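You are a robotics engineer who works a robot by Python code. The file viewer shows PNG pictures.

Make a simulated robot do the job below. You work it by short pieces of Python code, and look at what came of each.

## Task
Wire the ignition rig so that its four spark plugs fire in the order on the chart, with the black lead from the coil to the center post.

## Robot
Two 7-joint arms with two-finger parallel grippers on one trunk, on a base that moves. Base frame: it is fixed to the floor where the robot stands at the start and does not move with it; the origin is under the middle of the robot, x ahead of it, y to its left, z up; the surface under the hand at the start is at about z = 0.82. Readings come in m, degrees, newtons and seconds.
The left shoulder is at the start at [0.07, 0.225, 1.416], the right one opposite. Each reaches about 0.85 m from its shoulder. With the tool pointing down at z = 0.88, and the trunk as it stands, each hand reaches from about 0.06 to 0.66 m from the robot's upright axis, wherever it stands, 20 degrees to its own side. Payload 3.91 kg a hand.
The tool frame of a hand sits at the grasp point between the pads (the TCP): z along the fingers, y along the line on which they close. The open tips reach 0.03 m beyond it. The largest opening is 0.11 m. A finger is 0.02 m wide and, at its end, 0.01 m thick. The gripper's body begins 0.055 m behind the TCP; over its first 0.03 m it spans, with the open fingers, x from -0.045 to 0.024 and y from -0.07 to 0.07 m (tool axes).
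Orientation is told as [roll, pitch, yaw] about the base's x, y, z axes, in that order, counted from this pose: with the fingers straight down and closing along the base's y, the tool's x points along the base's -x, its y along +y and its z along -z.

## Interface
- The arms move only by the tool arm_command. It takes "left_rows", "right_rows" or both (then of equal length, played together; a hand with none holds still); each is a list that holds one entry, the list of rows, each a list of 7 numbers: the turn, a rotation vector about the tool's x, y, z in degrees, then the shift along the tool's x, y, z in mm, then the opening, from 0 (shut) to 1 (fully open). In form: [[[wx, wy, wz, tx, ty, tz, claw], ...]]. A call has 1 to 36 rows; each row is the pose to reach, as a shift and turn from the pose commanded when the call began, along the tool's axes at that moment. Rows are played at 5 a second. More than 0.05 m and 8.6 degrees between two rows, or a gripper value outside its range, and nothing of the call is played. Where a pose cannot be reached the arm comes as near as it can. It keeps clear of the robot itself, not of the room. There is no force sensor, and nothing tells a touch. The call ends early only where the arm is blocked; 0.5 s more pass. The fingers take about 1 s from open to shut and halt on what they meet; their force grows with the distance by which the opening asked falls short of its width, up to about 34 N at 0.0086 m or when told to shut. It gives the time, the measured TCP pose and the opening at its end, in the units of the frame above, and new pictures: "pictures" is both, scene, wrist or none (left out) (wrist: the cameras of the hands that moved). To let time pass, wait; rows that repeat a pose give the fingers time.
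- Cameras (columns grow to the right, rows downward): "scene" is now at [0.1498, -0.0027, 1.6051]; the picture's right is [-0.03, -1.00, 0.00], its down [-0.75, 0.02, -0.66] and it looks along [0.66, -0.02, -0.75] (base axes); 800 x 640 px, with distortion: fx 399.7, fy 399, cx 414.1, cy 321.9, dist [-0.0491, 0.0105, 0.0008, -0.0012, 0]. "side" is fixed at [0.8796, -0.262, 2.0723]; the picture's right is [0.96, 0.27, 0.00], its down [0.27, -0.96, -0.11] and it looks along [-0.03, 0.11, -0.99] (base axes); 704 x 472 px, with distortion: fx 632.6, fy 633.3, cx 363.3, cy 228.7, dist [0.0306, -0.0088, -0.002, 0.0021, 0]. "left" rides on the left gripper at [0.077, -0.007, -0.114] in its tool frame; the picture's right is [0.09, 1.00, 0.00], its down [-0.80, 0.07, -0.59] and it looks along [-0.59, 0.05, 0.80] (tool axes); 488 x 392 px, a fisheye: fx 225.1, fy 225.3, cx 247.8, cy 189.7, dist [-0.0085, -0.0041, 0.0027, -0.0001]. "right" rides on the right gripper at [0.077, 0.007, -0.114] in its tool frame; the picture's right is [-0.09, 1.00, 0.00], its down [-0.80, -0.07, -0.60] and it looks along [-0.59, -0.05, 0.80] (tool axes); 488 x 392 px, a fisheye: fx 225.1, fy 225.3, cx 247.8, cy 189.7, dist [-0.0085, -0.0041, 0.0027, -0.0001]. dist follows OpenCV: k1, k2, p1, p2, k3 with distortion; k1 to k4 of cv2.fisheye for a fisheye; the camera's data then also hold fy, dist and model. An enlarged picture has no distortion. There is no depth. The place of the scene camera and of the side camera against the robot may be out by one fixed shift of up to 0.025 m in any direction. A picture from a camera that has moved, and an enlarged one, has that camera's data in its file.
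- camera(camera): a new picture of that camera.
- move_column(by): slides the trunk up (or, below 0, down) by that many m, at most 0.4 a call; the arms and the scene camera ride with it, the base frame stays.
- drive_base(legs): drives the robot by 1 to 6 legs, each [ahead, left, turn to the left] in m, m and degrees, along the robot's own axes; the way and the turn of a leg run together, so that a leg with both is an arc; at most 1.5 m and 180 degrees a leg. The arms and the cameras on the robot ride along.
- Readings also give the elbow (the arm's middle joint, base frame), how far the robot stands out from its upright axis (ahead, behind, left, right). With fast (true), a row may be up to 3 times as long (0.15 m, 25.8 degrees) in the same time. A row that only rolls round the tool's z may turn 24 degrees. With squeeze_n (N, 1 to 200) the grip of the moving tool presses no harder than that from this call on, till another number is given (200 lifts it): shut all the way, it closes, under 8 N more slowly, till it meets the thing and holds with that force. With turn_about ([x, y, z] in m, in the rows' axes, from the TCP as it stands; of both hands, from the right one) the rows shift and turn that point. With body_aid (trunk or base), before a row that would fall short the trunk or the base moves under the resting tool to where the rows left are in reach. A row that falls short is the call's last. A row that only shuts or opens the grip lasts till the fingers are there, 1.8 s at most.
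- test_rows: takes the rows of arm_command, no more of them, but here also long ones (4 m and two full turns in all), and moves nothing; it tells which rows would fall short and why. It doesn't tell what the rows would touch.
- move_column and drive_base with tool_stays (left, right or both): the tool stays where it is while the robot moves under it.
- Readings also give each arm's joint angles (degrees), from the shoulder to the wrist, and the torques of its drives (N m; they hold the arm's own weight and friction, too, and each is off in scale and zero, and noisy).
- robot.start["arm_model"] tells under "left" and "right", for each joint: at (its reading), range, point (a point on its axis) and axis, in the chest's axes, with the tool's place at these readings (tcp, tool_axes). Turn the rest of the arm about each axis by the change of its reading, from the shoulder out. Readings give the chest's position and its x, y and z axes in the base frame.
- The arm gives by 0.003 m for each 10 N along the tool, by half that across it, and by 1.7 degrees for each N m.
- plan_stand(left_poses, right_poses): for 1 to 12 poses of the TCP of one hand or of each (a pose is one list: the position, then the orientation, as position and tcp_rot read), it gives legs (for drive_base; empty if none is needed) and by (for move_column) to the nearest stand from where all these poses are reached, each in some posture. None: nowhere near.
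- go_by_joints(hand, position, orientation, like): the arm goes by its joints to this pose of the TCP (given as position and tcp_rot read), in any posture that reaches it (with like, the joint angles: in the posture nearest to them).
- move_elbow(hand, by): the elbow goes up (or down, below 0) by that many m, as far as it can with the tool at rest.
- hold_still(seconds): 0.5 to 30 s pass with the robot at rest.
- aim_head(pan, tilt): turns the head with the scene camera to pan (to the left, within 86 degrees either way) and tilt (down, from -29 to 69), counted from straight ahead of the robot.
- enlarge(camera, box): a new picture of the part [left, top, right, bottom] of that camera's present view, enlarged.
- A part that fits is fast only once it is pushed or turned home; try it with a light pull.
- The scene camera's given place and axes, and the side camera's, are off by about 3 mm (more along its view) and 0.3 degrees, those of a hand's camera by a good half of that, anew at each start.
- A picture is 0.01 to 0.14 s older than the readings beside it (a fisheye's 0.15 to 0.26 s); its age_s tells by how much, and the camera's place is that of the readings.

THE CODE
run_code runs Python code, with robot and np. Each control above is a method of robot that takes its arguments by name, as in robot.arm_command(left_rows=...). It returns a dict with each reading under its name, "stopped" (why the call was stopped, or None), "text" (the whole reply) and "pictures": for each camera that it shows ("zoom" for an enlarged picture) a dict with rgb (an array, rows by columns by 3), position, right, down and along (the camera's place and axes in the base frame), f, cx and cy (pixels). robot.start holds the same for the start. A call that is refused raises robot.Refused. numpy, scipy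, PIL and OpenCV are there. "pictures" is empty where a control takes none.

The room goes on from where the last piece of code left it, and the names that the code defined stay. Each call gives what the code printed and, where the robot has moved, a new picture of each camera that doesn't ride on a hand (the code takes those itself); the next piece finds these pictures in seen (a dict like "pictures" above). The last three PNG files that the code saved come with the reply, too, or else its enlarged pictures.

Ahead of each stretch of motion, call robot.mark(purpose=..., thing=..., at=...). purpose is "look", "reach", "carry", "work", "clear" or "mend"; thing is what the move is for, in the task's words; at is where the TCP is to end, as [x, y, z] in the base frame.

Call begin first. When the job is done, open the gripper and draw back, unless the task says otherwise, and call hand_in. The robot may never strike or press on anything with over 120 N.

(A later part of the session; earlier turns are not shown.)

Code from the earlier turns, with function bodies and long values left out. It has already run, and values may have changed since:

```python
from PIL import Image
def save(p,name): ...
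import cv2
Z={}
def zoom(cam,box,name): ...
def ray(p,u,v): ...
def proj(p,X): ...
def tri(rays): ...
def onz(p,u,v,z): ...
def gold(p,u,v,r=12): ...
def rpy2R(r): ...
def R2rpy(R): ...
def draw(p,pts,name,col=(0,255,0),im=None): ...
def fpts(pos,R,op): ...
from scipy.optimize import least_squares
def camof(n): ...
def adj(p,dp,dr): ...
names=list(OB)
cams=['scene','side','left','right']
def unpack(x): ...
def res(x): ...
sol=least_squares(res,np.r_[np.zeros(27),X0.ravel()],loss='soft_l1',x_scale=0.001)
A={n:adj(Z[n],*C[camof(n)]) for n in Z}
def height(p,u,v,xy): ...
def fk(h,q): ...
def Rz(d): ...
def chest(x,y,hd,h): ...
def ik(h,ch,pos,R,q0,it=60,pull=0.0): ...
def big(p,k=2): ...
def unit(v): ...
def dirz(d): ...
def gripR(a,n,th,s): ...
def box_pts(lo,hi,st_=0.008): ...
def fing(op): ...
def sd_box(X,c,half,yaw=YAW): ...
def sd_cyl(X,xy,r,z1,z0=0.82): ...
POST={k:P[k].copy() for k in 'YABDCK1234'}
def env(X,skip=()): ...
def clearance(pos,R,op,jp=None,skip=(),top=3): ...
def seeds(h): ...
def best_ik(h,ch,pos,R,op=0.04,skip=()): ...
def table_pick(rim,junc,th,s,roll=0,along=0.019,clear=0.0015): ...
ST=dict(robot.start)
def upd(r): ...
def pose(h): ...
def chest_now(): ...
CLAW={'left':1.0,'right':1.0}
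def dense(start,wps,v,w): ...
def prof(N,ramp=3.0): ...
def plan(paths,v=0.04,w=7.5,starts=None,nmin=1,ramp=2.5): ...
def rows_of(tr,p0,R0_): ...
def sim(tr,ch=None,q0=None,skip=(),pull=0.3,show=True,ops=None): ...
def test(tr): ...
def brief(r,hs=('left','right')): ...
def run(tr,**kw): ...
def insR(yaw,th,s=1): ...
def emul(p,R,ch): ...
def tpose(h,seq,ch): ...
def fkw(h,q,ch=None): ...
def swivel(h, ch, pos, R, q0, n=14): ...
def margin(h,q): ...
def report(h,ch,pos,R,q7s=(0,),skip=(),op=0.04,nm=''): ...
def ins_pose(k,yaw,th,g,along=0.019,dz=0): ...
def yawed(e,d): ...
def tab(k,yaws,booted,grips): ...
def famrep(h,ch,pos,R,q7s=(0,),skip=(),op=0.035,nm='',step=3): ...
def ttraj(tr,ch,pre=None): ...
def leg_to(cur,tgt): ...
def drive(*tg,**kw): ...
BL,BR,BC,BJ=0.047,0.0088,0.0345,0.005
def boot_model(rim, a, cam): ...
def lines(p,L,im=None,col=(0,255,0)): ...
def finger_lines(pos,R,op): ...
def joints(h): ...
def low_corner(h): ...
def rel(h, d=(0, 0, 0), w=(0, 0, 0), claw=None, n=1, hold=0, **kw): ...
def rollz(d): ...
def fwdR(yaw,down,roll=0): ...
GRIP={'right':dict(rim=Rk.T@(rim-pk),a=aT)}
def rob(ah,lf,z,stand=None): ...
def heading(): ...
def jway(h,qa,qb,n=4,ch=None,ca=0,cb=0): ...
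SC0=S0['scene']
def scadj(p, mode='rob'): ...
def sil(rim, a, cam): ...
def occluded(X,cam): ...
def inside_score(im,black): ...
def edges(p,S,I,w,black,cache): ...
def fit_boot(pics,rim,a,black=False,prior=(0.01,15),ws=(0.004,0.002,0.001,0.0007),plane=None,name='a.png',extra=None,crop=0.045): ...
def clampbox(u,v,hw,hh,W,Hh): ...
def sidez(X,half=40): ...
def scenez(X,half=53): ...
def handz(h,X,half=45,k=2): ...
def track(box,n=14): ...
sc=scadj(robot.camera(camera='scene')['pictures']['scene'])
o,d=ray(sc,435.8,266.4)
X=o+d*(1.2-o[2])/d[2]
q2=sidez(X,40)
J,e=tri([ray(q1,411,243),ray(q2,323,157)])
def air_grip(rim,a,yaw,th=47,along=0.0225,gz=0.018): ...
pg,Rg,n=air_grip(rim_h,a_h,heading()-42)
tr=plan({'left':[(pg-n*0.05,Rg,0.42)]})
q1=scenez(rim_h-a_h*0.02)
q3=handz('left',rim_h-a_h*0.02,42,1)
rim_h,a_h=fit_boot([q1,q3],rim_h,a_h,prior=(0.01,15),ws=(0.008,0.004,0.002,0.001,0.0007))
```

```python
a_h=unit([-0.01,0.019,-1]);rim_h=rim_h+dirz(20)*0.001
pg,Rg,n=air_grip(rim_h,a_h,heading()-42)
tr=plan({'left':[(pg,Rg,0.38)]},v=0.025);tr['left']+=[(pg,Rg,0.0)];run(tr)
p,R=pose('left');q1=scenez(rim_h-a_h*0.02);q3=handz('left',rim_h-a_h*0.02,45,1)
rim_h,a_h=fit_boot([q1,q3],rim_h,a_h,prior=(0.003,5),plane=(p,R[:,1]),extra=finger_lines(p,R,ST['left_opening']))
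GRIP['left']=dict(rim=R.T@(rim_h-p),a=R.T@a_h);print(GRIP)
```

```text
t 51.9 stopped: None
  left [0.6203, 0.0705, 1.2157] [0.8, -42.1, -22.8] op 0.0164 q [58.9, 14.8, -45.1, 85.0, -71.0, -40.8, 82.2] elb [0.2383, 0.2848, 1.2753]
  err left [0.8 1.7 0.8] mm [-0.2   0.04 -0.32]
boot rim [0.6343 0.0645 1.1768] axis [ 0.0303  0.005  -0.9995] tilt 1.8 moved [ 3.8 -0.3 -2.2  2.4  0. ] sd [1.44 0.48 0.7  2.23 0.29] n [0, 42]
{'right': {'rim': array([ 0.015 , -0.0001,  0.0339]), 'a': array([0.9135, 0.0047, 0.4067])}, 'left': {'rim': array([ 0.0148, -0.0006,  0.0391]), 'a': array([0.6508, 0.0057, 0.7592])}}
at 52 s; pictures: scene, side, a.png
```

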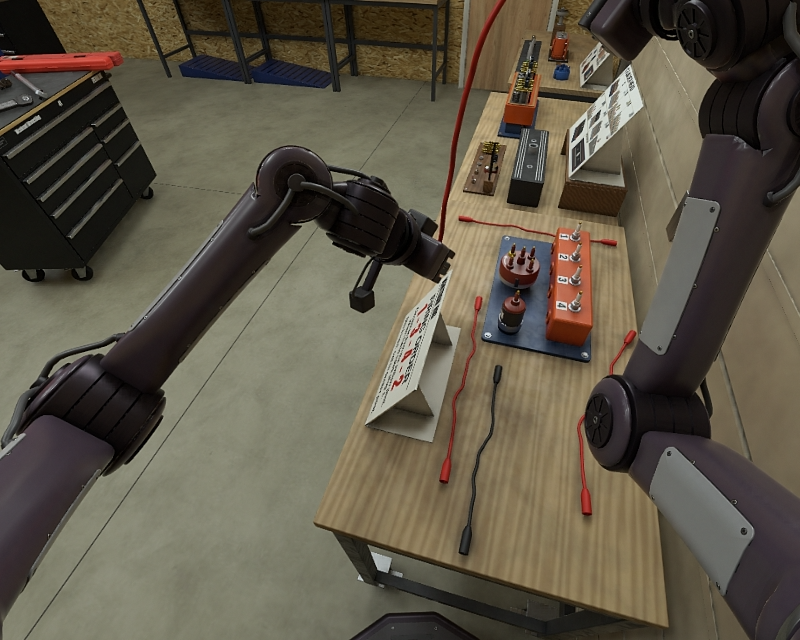

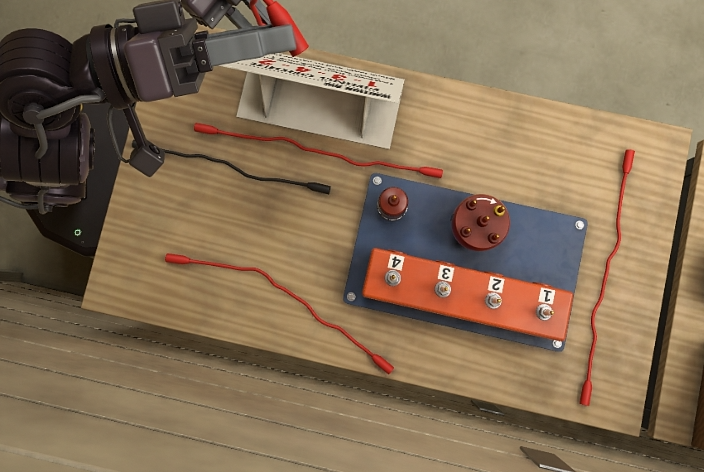

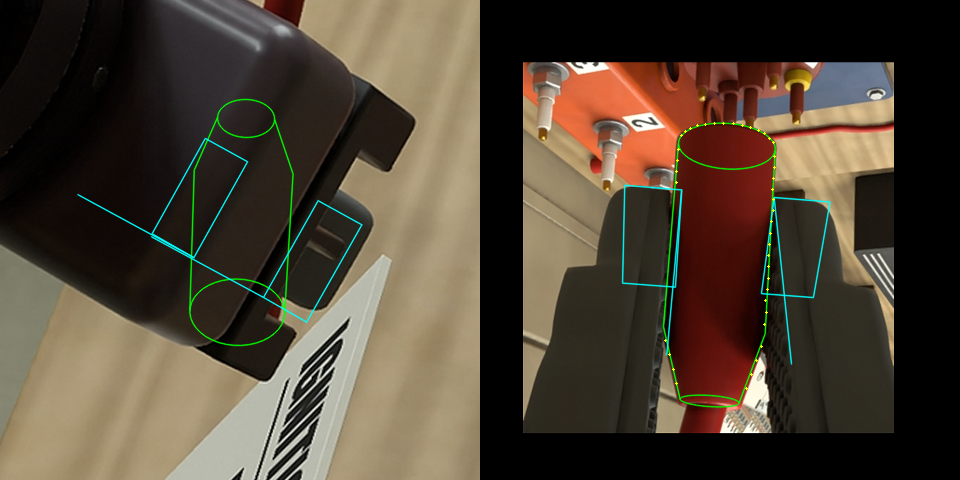

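```python
BR=0.0086
CAM=np.vstack([box_pts([.063,-.022,-.135],[.098,.022,-.098]),box_pts([.035,-.008,-.135],[.07,.008,-.11])])
GRIP['right']=dict(rim=np.array([0.0162,0,0.0342]),a=unit([0.9135,0,0.4067]))
GRIP['left']=dict(rim=np.array([0.0153,0,0.0355]),a=unit([0.675,0,0.738]))
def over(h,k,yaw,dz):
    g=GRIP[h];th=np.degrees(np.arctan2(g['a'][2],g['a'][0]));R=insR(yaw,th);return POST[k]+[0,0,dz]-R@g['rim'],R
def ridden(h,ch):
    c0=chest_now();Rt=ch[1]@c0[1].T;p,R=pose(h);return ch[0]+Rt@(p-c0[0]),Rt@R,CLAW[h]
for stand in((1.07,0.48,-87,0),(1.04,0.50,-87,0),(1.10,0.50,-95,0)):
    ch=chest(*stand);starts={h:ridden(h,ch) for h in('left','right')}
    pr,Rr=over('right','3',291,0.008);pl,Rl=over('left','A',232,0.008)
    tr=plan({'right':[(pr+[-0.02,0,0.10],Rr@rollz(-8),0),(pr,Rr,0),(pr-[0,0,0.038],Rr,0)],'left':[(pl+[0.01,0.0,0.07],Rl,0),(pl,Rl,0),(pl-[0,0,0.038],Rl,0)]},starts=starts)
    print(stand);sim(tr,ch,skip=('A','3'));print(ttraj(tr,ch)[:250])
```

```text
(1.07, 0.48, -87, 0)
right 18 rows err 0.0 limit margin 27 q [ 13.   9. -21.  69.  -5. -13.  13.] elbow [0.82 0.31 1.13] [(('cam', 'cap'), (0.022, 17)), (('cam', 'coil'), (0.022, 17)), (('fore', 'chart'), (0.022, 17)), (('cam', 'pK'), (0.051, 14))]
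left 18 rows err 0.0 limit margin 16 q [ 42.  25. -74.  78. -22. -28.  61.] elbow [1.42 0.24 1.21] [(('fing', 'pC'), (0.007, 16)), (('fing', 'cap'), (0.014, 17)), (('fing', 'pY'), (0.014, 17)), (('fing', 'pB'), (0.024, 15))]
between arms 0.052 17
every row is in reach
(1.04, 0.5, -87, 0)
right 18 rows err 0.0 limit margin 27 q [ 20.   7. -27.  62.  -1. -12.  16.] elbow [0.8  0.3  1.14] [(('cam', 'cap'), (0.022, 17)), (('cam', 'coil'), (0.022, 17)), (('fore', 'chart'), (0.022, 17)), (('cam', 'pD'), (0.044, 15))]
left 18 rows err 0.0 limit margin 16 q [ 43.  26. -72.  76. -24. -24.  60.] elbow [1.39 0.25 1.22] [(('fing', 'pC'), (0.007, 16)), (('fing', 'cap'), (0.014, 17)), (('fing', 'pY'), (0.014, 17)), (('fing', 'pB'), (0.024, 15))]
between arms 0.052 17
every row is in reach
(1.1, 0.5, -95, 0)
right 18 rows err 0.0 limit margin 27 q [ 25.   5. -27.  55.  -8.  -8.  14.] elbow [0.84 0.31 1.15] [(('cam', 'cap'), (0.022, 17)), (('cam', 'coil'), (0.022, 17)), (('body', 'pB'), (0.026, 17)), (('fore', 'chart'), (0.031, 16))]
left 18 rows err 0.0 limit margin 16 q [ 42.  29. -73.  79. -20. -29.  65.] elbow [1.43 0.22 1.22] [(('fing', 'pC'), (0.007, 16)), (('fing', 'cap'), (0.014, 17)), (('fing', 'pY'), (0.014, 17)), (('fing', 'pB'), (0.024, 15))]
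between arms 0.052 17
every row is in reach
at 58 s; pictures: scene, side
```

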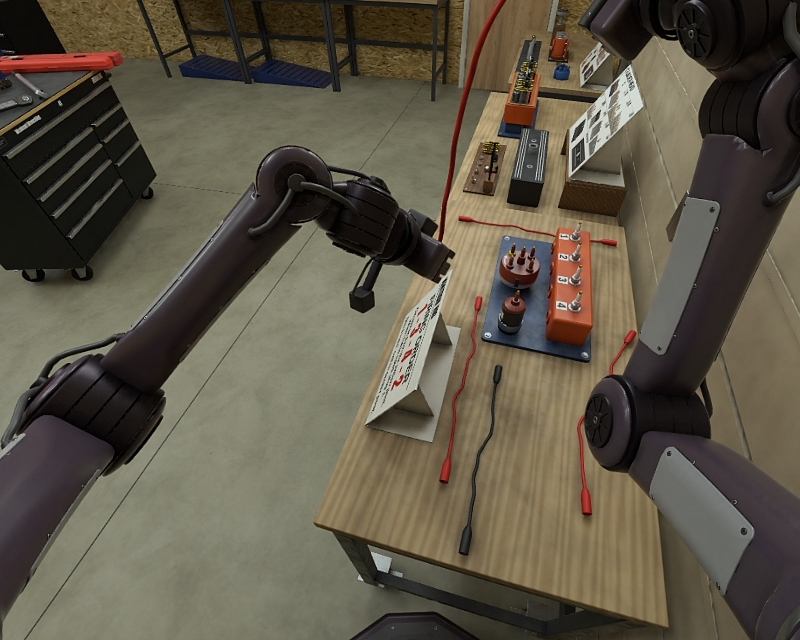

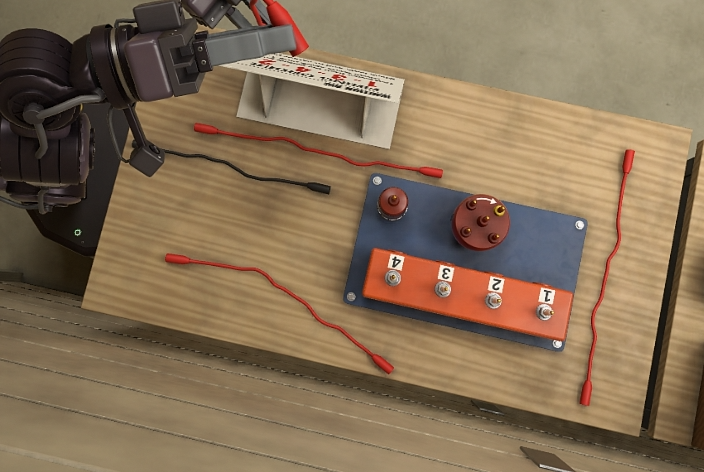

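```python
robot.mark(purpose='carry',thing='red lead to the distributor and spark plug 3',at=over('left','A',232,0.008)[0].tolist())
drive((0.0,0.55,-10),(1.11,0.50,-92));
```

```text
t 68.3 stopped: None
  left [1.0144, -0.1431, 1.2159] [0.8, -42.2, -137.4] op 0.0164 q [58.9, 14.8, -45.1, 85.1, -71.0, -40.9, 82.3] elb [1.3674, 0.1143, 1.2762]
  right [0.8438, -0.1785, 1.5503] [-87.0, -32.0, 1.7] op 0.0157 q [52.1, 1.6, 8.4, 106.2, -38.7, -67.4, -27.9] elb [0.846, 0.1637, 1.2475]
[1.1046, 0.4633, -94.5] [1.1054, 0.459, 1.4147] [0.694, 0.265, 0.364, 0.329]
at 68 s; pictures: scene, side
```

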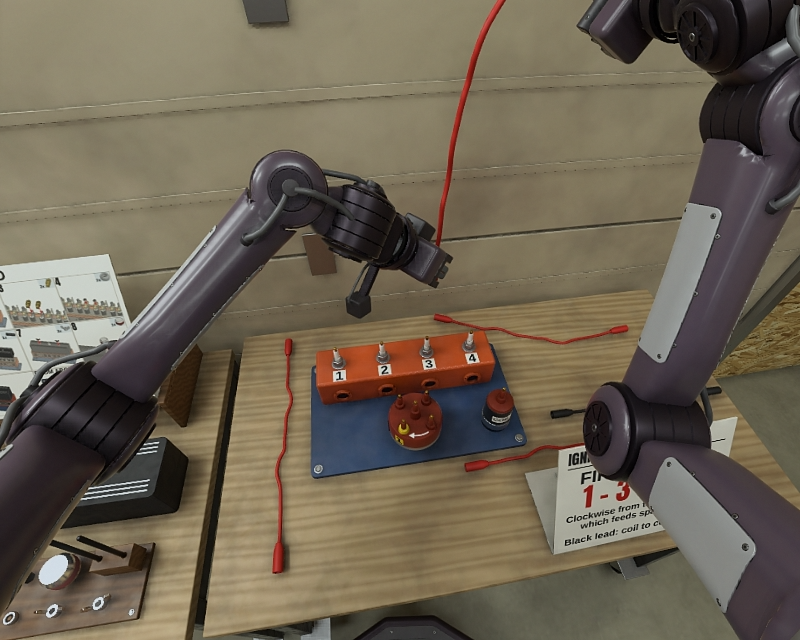

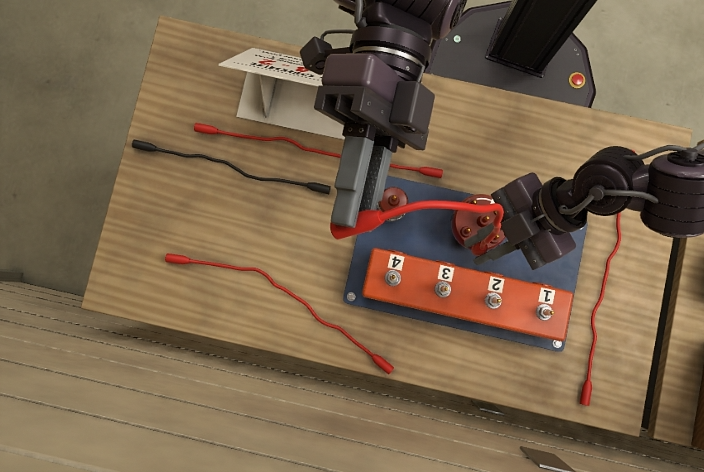

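```python
q=scenez(np.array([1.04,-0.125,0.95]),80);im=q['rgb'].copy()
for u,v in proj(q,list(POST.values())): cv2.drawMarker(im,(int(round(u)),int(round(v))),(0,255,0),cv2.MARKER_CROSS,5,1)
Image.fromarray(im).resize((1600,1280),Image.LANCZOS).save('c.png');Z['sc_front']=q
def held(h):
    p,R=pose(h);return p+R@GRIP[h]['rim'],R@GRIP[h]['a']
def refit(h,cams=('side','hand'),name='a.png',black=False,prior=(0.003,4),store=True,extra=None):
    p,R=pose(h);r_,a_=held(h);c=r_-a_*0.018;pics=[]
    for cm in cams: pics.append(sidez(c) if cm=='side' else scenez(c) if cm=='scene' else handz(h,c,48,1) if cm=='hand' else handz(cm,c,34,1))
    r_,a_=fit_boot(pics,r_,a_,black=black,prior=prior,plane=(p,R[:,1]),name=name,extra=extra or finger_lines(p,R,ST[h+'_opening']),ws=(0.003,0.002,0.001,0.0007))
    g=dict(rim=R.T@(r_-p),a=R.T@a_);print(h,'in tool',g,'theta',round(np.degrees(np.arctan2(g['a'][2],g['a'][0])),1))
    if store: GRIP[h]=g
    return r_,a_,pics
refit('left',name='a.png',store=False);refit('right',name='b.png',store=False);
```

```text
boot rim [ 1.0068 -0.1508  1.1794] axis [ 0.0142  0.0001 -0.9999] tilt 0.8 moved [ 1.3  1.1  0.   0.1 -0.3] sd [0.32 0.34 0.25 0.77 1.51] n [3, 52]
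left in tool {'rim': array([0.0165, 0.0001, 0.0343]), 'a': array([ 0.6795, -0.0007,  0.7337])} theta 47.2
boot rim [ 0.8338 -0.2152  1.541 ] axis [-0.7645 -0.3976 -0.5073] tilt 59.5 moved [ 1.8 -2.1  0.8 -0.4 -1.9] sd [0.09 0.14 0.11 0.24 0.29] n [27, 36]
right in tool {'rim': array([0.0143, 0.0001, 0.0364]), 'a': array([ 0.9269, -0.0006,  0.3752])} theta 22.0
at 75 s; pictures: c.png, a.png, b.png
```

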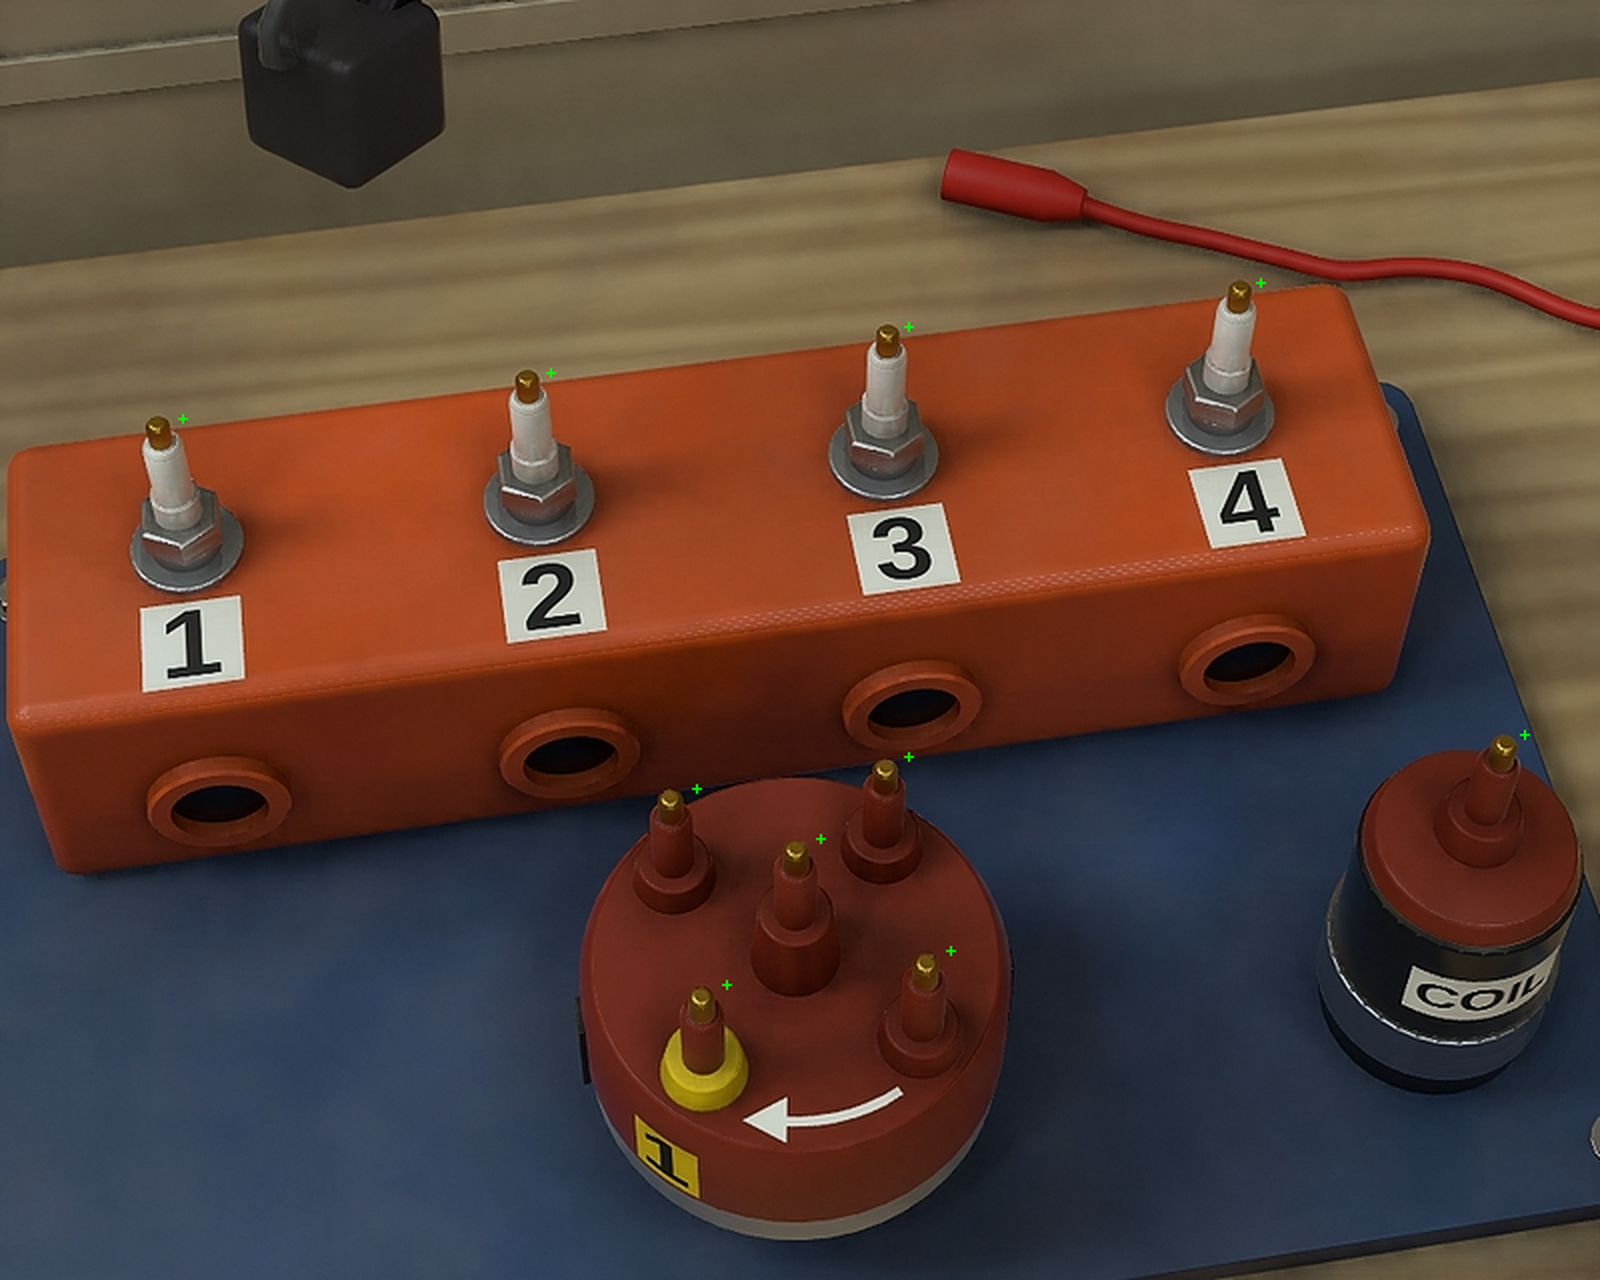

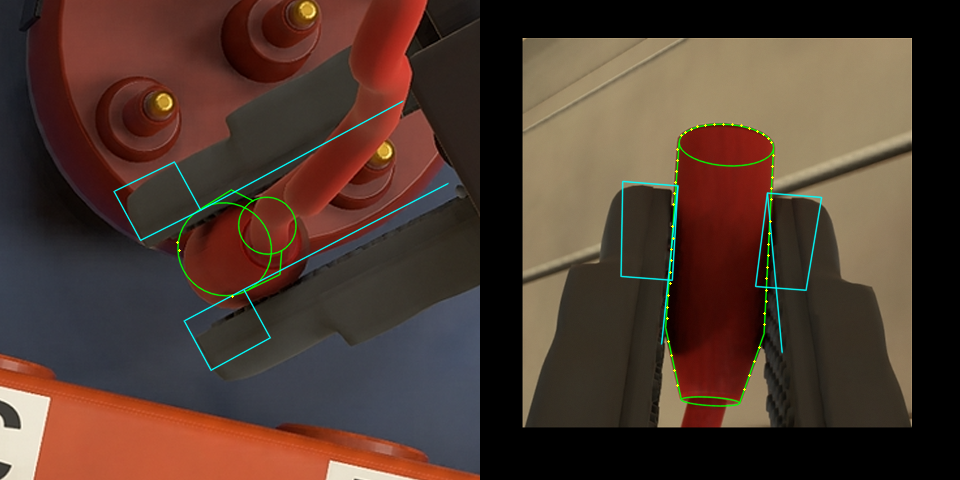

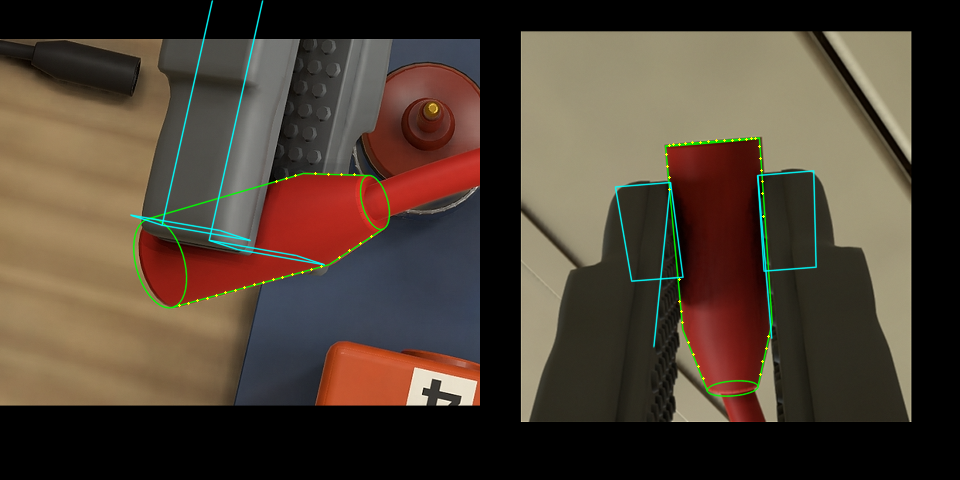

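```python
def unscadj(q):
    p=robot.camera(camera='scene')['pictures']['scene'];r=dict(q)
    for k in('position','right','down','along'): r[k]=p[k]
    return r
Z['sf']=unscadj(Z['sc_front'])
NEW={'1':(158,426),'2':(527,379),'3':(887,333),'4':(1239,289),'A':(670,797),'B':(884,768),'C':(796,850),'Y':(701,996),'D':(926,962),'K':(1504,744)}
# fingertip offsets as seen by the side camera: (true point by readings, pixel in the full side picture)
FT=[]
def ft(X,off_mm):
    X=np.array(X);d=np.linalg.norm(X-A['side']['position']);FT.append((X,proj(A['side'],X)[0]+np.array(off_mm)*1e-3/d*632.6))
ft([0.455,-0.231,0.902],(0,0));ft([0.498,0.19,0.903],(-0.2,0));ft([0.537,-0.162,0.902],(0.2,0.2))
ft(pose('left')[0],(2.5,1.9));ft(pose('right')[0],(1.8,2.2))
B0=np.stack([SC0['right'],SC0['down'],SC0['along']],1);Bn=np.stack([Z['sf'][k] for k in('right','down','along')],1);Mn=Bn@B0.T
def res2(x,mode):
    r=list(res(x[:-12]));sh_,C_,X=unpack(x[:-12]);e=x[-12:]
    shn=sh_ if mode=='base' else Rz(heading())@sh_
    q=adj(Z['sf'],shn+Mn@(C_['scene'][0]-sh_)+e[:3],Mn@C_['scene'][1]+e[3:6])
    r+=list(e[:3]/0.001)+list(e[3:6]/np.radians(0.1))+list(e[6:9]/0.001)+list(e[9:12]/0.001)
    for k,(u,v) in NEW.items(): r+=list((proj(q,X[names.index(k)])[0]-[u/2-.25,v/2-.25])/1.0)
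    s=adj(Z['side'],*C_['side'])
    for i,(Xf,uv) in enumerate(FT):
        d=np.linalg.norm(Xf-s['position']);r+=list((proj(s,Xf+(e[6:9] if i>2 else 0))[0]-uv)*d/632.6/0.0008)
    return np.array(r)
SOL={}
for mode in('base','robot'):
    s2=least_squares(res2,np.r_[sol.x,np.zeros(12)],args=(mode,),loss='soft_l1',x_scale=0.001,max_nfev=25);SOL[mode]=s2
    sh_,C_,X=unpack(s2.x[:-12]);print(mode,'cost',s2.cost,'shift',sh_,'e',s2.x[-12:-3])
    for c in cams[:2]: print('  ',c,C_[c][0],np.degrees(C_[c][1]))
    print({k:np.round((X[names.index(k)]-POST[k])*1000,1).tolist() for k in POST})
```

```text
base cost 15.00875029900838 shift [-0.0053 -0.0023  0.0054] e [-0.0002 -0.     -0.0002  0.0002  0.0003 -0.0003  0.0006 -0.0004  0.0001]
   scene [ 0.0016 -0.0035  0.0043] [0.0297 0.0188 0.0319]
   side [-0.0064 -0.0022  0.0066] [-0.0884  0.1939 -0.0327]
{'Y': [-0.9, 0.4, -0.1], 'A': [-0.8, 0.3, -0.0], 'B': [-0.8, 0.4, -0.1], 'D': [-0.9, 0.3, -0.1], 'C': [-1.0, 0.4, -0.1], 'K': [-1.0, 0.4, 0.2], '1': [-1.0, 0.6, 0.1], '2': [-1.1, 0.5, 0.2], '3': [-0.9, 0.4, 0.2], '4': [-0.7, 0.4, 0.1]}
robot cost 21.207390239347834 shift [-0.0014 -0.0028  0.0065] e [-0.001  -0.0033 -0.0001 -0.0029  0.0021 -0.0008  0.0013 -0.0002  0.0002]
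   scene [ 0.0026 -0.0034  0.0049] [-0.0029  0.0772  0.0949]
   side [-0.0055 -0.0023  0.0082] [-0.0808  0.1899  0.0216]
{'Y': [0.3, 1.2, -1.0], 'A': [0.4, 1.0, -0.9], 'B': [0.3, 1.0, -0.9], 'D': [0.2, 1.1, -0.9], 'C': [0.2, 1.1, -0.9], 'K': [-0.3, 0.9, -0.2], '1': [0.7, 1.2, -0.5], '2': [0.3, 0.9, -0.3], '3': [0.2, 0.8, -0.2], '4': [0.2, 0.7, -0.2]}
at 79 s; pictures: none, as the robot has not moved
```

```python
sh,C,X=unpack(SOL['base'].x[:-12]);P={k:v for k,v in zip(names,X)}
for k in POST: POST[k]=P[k].copy()
for n_ in list(Z):
    if n_ not in('sf','sc_front'): A[n_]=adj(Z[n_],*C[camof(n_)])
print(POST)
refit('left',name='a.png',store=False);refit('right',name='b.png',store=False);
GRIP['left']=dict(rim=np.array([0.0162,0,0.0345]),a=unit([0.6795,0,0.7337]))
GRIP['right']=dict(rim=np.array([0.0152,0,0.0352]),a=unit([0.921,0,0.39]))
pr,Rr=over('right','3',289,0.010);pl,Rl=over('left','A',232,0.010)
tr=plan({'right':[(np.array([0.90,-0.20,1.30]),fwdR(280,14,-35),0),(pr+[-0.015,0,0.08],Rr@rollz(-5),0),(pr,Rr,0)],'left':[(pl+[-0.003,-0.003,0.06],Rl,0),(pl,Rl,0)]},v=0.035)
sim(tr,skip=('A','3'));test(tr)
print([round(float(np.linalg.norm(a_[0]-b_[0])),2) for a_,b_ in zip(tr['left'],tr['right'])])
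```

```text
{'Y': array([ 1.0669, -0.0362,  0.9445]), 'A': array([ 1.0695, -0.0885,  0.9447]), 'B': array([ 1.0176, -0.0912,  0.9445]), 'D': array([ 1.0147, -0.0391,  0.9447]), 'C': array([ 1.0422, -0.0636,  0.9582]), 'K': array([ 0.873 , -0.0725,  0.9607]), '1': array([ 1.1901, -0.1956,  0.968 ]), '2': array([ 1.0965, -0.2004,  0.9682]), '3': array([ 1.0029, -0.2054,  0.9683]), '4': array([ 0.9091, -0.2105,  0.9681])}
boot rim [ 1.006  -0.1516  1.179 ] axis [-0.006  -0.0194 -0.9998] tilt 1.2 moved [ 0.5  0.3 -0.4 -0.6  1.1] sd [0.27 0.3  0.25 0.8  1.64] n [3, 53]
left in tool {'rim': array([0.016 , 0.0001, 0.0354]), 'a': array([ 0.6586, -0.0003,  0.7525])} theta 48.8
boot rim [ 0.8329 -0.2135  1.5408] axis [-0.7604 -0.4063 -0.5066] tilt 59.6 moved [ 0.9 -0.5  0.6 -0.3 -1.4] sd [0.09 0.14 0.13 0.28 0.34] n [38, 31]
right in tool {'rim': array([ 0.0151, -0.0001,  0.0347]), 'a': array([0.9233, 0.0004, 0.3841])} theta 22.6
right 19 rows err 0.0 limit margin 27 q [ 14.   8. -24.  76.  -7. -17.  13.] elbow [0.83 0.33 1.13] [(('cam', 'pD'), (0.04, 18)), (('cam', 'coil'), (0.044, 18)), (('fore', 'chart'), (0.045, 18)), (('cam', 'pK'), (0.052, 16))]
left 19 rows err 0.0 limit margin 16 q [ 43.  33. -74.  92. -22. -37.  70.] elbow [1.46 0.18 1.23] [(('fing', 'pC'), (0.014, 18)), (('fing', 'pB'), (0.037, 18)), (('fing', 'pY'), (0.041, 18)), (('fing', 'p2'), (0.129, 10))]
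between arms 0.047 18
test: every row is in reach
[0.37, 0.36, 0.35, 0.33, 0.31, 0.3, 0.28, 0.27, 0.25, 0.24, 0.22, 0.2, 0.19, 0.17, 0.16, 0.14, 0.14, 0.13, 0.13]
at 86 s; pictures: scene, side, a.png, b.png
```

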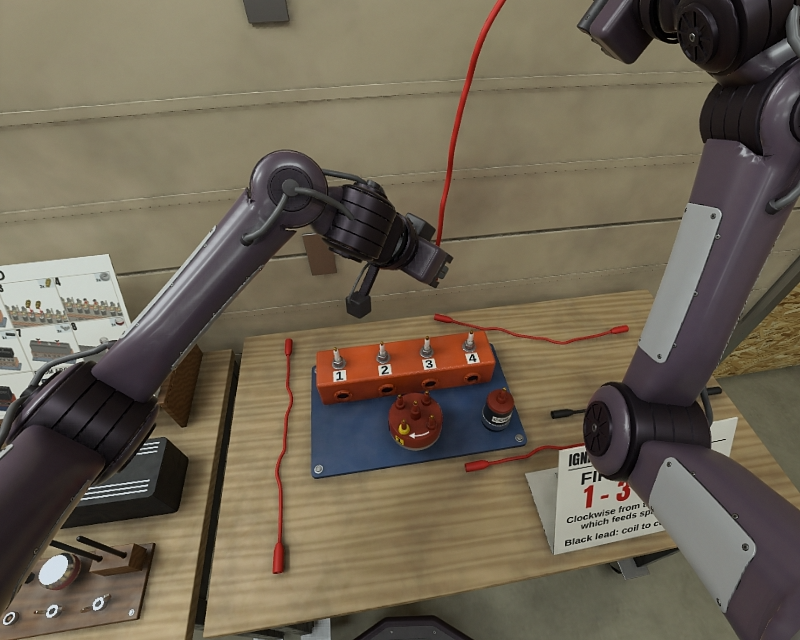

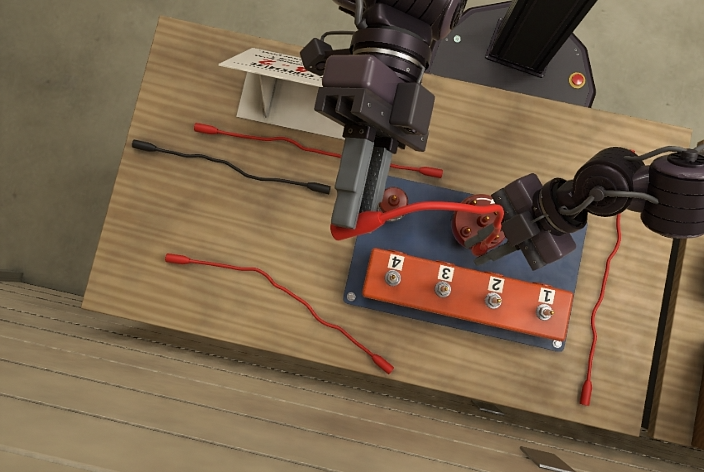

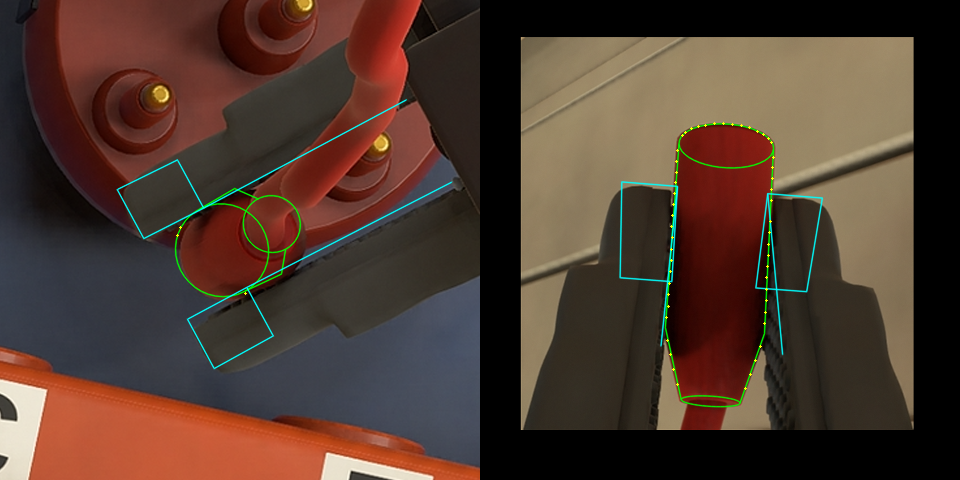

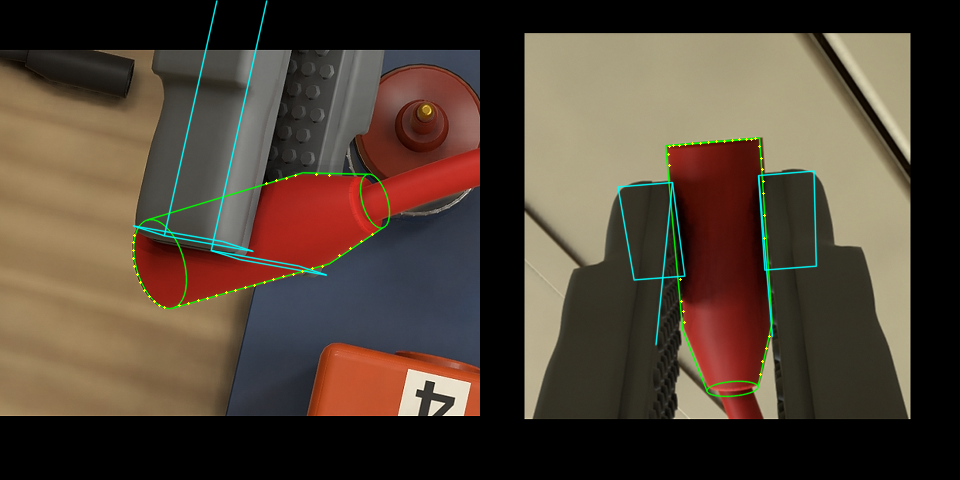

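```python
robot.mark(purpose='carry',thing='red lead over distributor post A and spark plug 3',at=pl.tolist())
run(tr)
def post_lines(k,r=0.0028):
    v=POST[k];ph=np.linspace(0,2*np.pi,20);return [[v+[r*np.cos(t),r*np.sin(t),0] for t in ph],[v,v-[0,0,0.03]]]
def hover_look(h,k,name,black=False,cams=('side','hand')):
    p,R=pose(h);r_,a_=held(h);c=r_-a_*0.008;tiles=[];pics=[]
    for cm in cams:
        q=sidez(c) if cm=='side' else scenez(c) if cm=='scene' else handz(h,c,48,1) if cm=='hand' else handz(cm,c,33,1)
        pics.append(q);mm=np.linalg.norm(c-q['position'])/q['f'];cc=proj(q,c)[0];kk=700/(0.075/mm)
        M=np.array([[kk,0,350-kk*cc[0]],[0,kk,350-kk*cc[1]]]);z=dict(q);z['rgb']=cv2.warpAffine(q['rgb'],M,(700,700),flags=cv2.INTER_CUBIC);z['f']=q['f']*kk;z['cx']=kk*q['cx']+M[0,2];z['cy']=kk*q['cy']+M[1,2]
        z['rgb']=(255*(z['rgb']/255.)**0.75).astype(np.uint8)
        im=lines(z,boot_model(r_,a_,z['position']))
        for kk_ in POST: im=lines(z,post_lines(kk_),im,(0,255,255))
        im=lines(z,finger_lines(p,R,ST[h+'_opening']),im,(120,120,255));tiles.append(im);pics[-1]=z
    Image.fromarray(np.hstack(tiles)).save(name);print(h,'rim - tip (mm)',np.round((r_-POST[k])*1000,1),'axis',a_);return pics
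HL=hover_look('left','A','a.png');HR=hover_look('right','3','b.png')
```

```text
t 91.0 stopped: None
  right [0.9937, -0.1819, 1.0062] [-0.2, -66.7, -70.5] op 0.0157 q [9.0, -8.5, -1.9, 76.5, -16.5, -21.5, -9.9] elb [0.918, 0.3415, 1.125]
  left [1.0784, -0.0807, 0.9928] [0.2, -42.6, -127.9] op 0.0164 q [33.4, 31.1, -62.0, 93.2, -23.9, -39.8, 61.0] elb [1.4537, 0.2105, 1.1962]
  err right [-0.5 -1.5  0.2] mm [0.3  0.19 0.32]
  err left [ 1.7 -1.3  1.8] mm [ 0.07 -0.24  0.24]
left rim - tip (mm) [ 1.9 -1.3 11.8] axis [ 0.0042  0.0012 -1.    ]
right rim - tip (mm) [-0.5 -1.3 10. ] axis [-0.0033  0.0053 -1.    ]
at 91 s; pictures: scene, side, a.png, b.png
```

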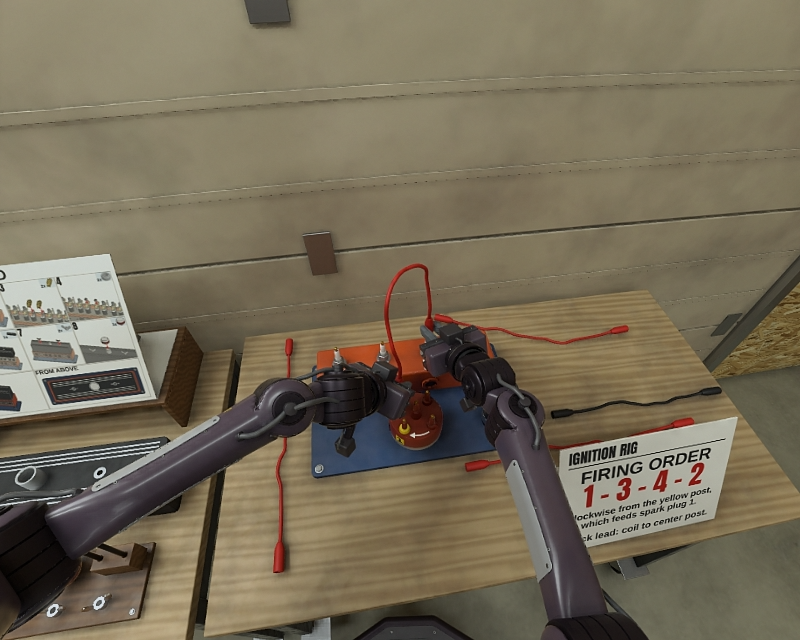

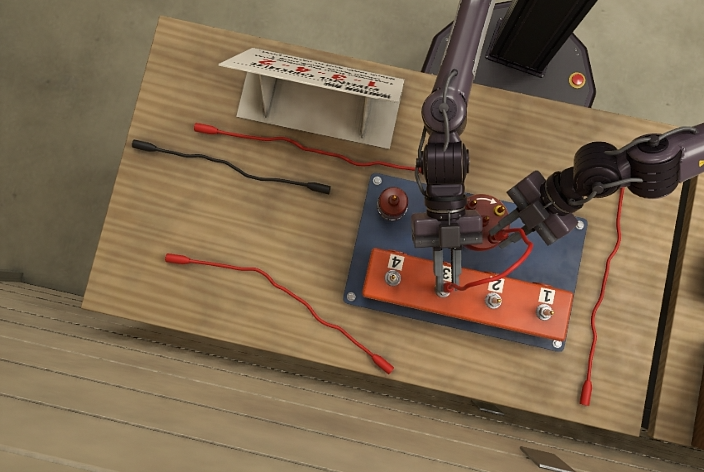

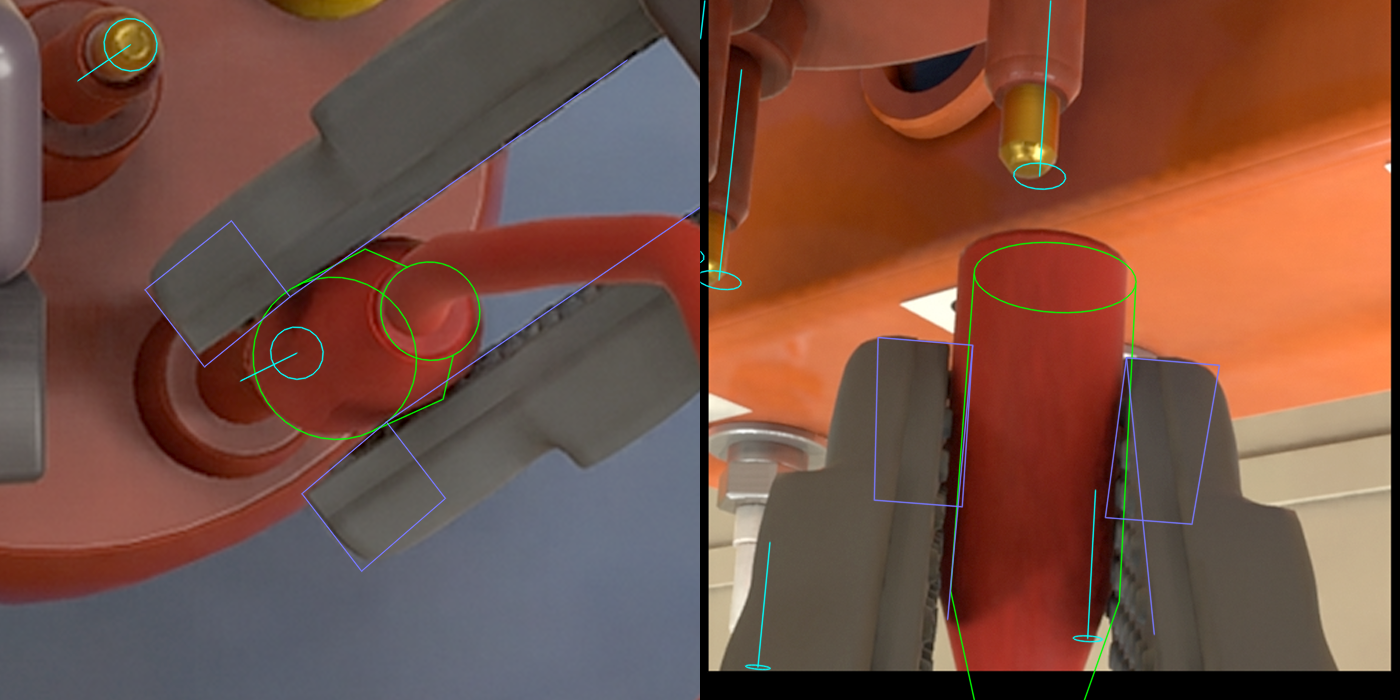

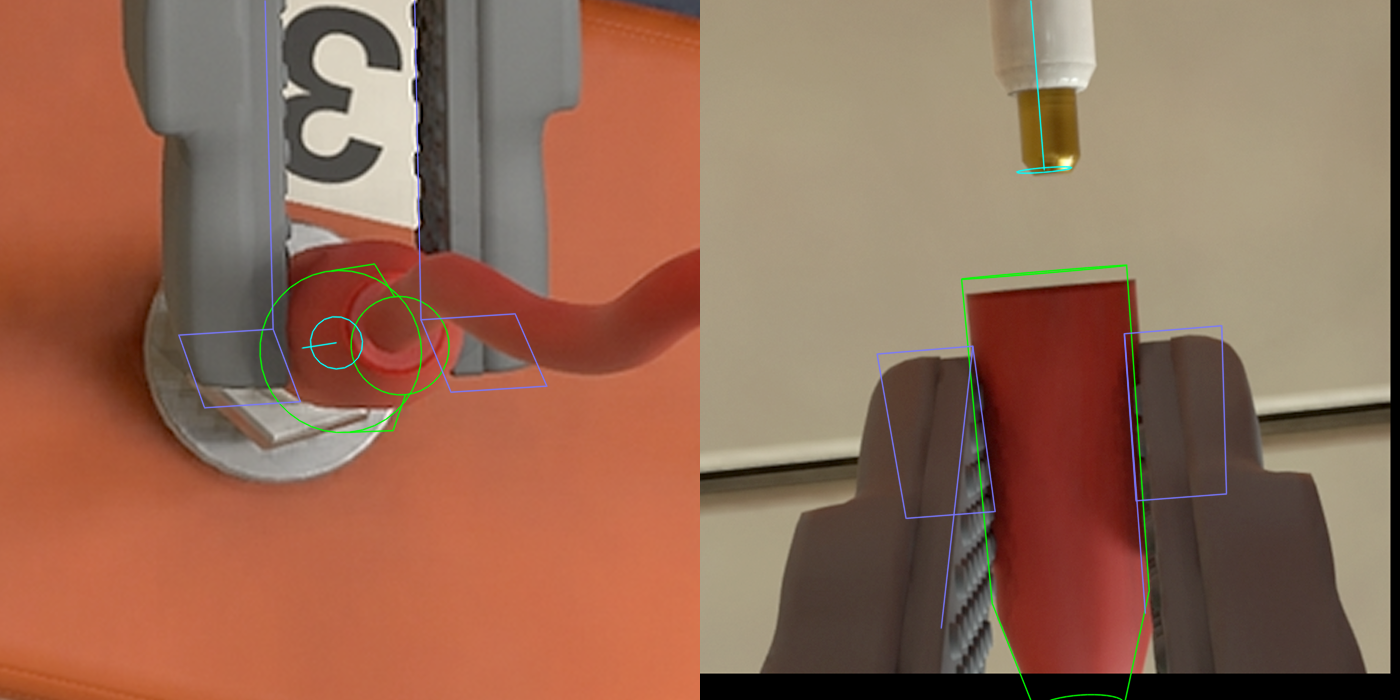

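```python
_sil0=sil
def sil(rim,a,cam):
    S,I=_sil0(rim,a,cam);a=unit(a);v=rim-a*0.02-cam
    if unit(v)@a>0.9:
        e1=unit(np.cross(a,v));e2=np.cross(a,e1);e2=e2 if e2@v>0 else -e2
        n=[np.sin(t)*e1+np.cos(t)*e2 for t in np.linspace(-1.3,1.3,16)]
        S=np.vstack([S,[rim-a*BC+BR*x for x in n]]);I=np.vstack([I,[rim-a*BC+0.6*BR*x for x in n]])
    return S,I
def lock_on_tip(q,k):
    c=POST[k]-[0,0,0.0037];mm=np.linalg.norm(c-q['position'])/q['f'];u,v=proj(q,c)[0]
    hsv=cv2.cvtColor(q['rgb'],cv2.COLOR_RGB2HSV).astype(float);m=((hsv[...,0]>=15)&(hsv[...,0]<=34)&(hsv[...,1]>150))|((hsv[...,0]>=20)&(hsv[...,0]<=34)&(hsv[...,2]>225)&(hsv[...,1]>60))
    yy,xx=np.mgrid[:m.shape[0],:m.shape[1]];m&=np.hypot(xx-u,yy-v)<0.0085/mm
    m=cv2.morphologyEx(cv2.morphologyEx(m.astype(np.uint8),cv2.MORPH_OPEN,np.ones((2,2))),cv2.MORPH_CLOSE,np.ones((5,5)));n,lab,stt,cen=cv2.connectedComponentsWithStats(m)
    if n<2: print('no tip');return q
    i=1+np.argmax(stt[1:,4]);hull=cv2.convexHull(cv2.findNonZero((lab==i).astype(np.uint8)));Mo=cv2.moments(hull);uu,vv=Mo['m10']/Mo['m00'],Mo['m01']/Mo['m00']
    o,d=ray(q,uu,vv);off=(c-o)-d*((c-o)@d);r=dict(q);r['position']=o+off;print('tip',k,'size mm',np.round(stt[i,2:4]*mm*1000,1),'cam shift',np.round(off*1000,1));return r
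def measure(h,k,name,black=False,cams=('side','hand'),lock=True):
    p,R=pose(h);r_,a_=held(h);c=r_-a_*0.01;pics=[]
    for cm in cams:
        q=sidez(c) if cm=='side' else scenez(c) if cm=='scene' else handz(h,c,48,1) if cm=='hand' else handz(cm,c,33,1)
        pics.append(lock_on_tip(q,k) if cm!='side' and lock else q)
    r2,a2=fit_boot(pics,r_,a_,black=black,prior=(0.003,1.0),name=name,extra=post_lines(k),ws=(0.0035,0.002,0.001,0.0007),crop=0.04)
    d=(r2-POST[k])*1000;print(h,k,'rim-tip mm',np.round(d,1),'by readings',np.round((r_-POST[k])*1000,1));return d/1000,a2
dL,aL=measure('left','A','a.png');dR,aR=measure('right','3','b.png')
```

```text
tip A size mm [ 5.9 10.5] cam shift [ 0.7 -1.   0.7]
boot rim [ 1.0716 -0.0892  0.9562] axis [ 0.0008  0.008  -1.    ] tilt 0.5 moved [ 0.1  0.6 -0.2 -0.3 -0.3] sd [0.13 0.13 0.11 0.29 0.55] n [38, 53]
left A rim-tip mm [ 2.  -0.6 11.6] by readings [ 1.9 -1.3 11.8]
tip 3 size mm [6.5 9.1] cam shift [-0.9 -0.3 -0.1]
boot rim [ 1.0014 -0.2045  0.9799] axis [ 0.004   0.0044 -1.    ] tilt 0.3 moved [-1.   2.2  1.6  0.4 -0.1] sd [0.13 0.17 0.09 0.36 0.36] n [33, 33]
right 3 rim-tip mm [-1.5  0.9 11.6] by readings [-0.5 -1.3 10. ]
at 91 s; pictures: a.png, b.png
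```

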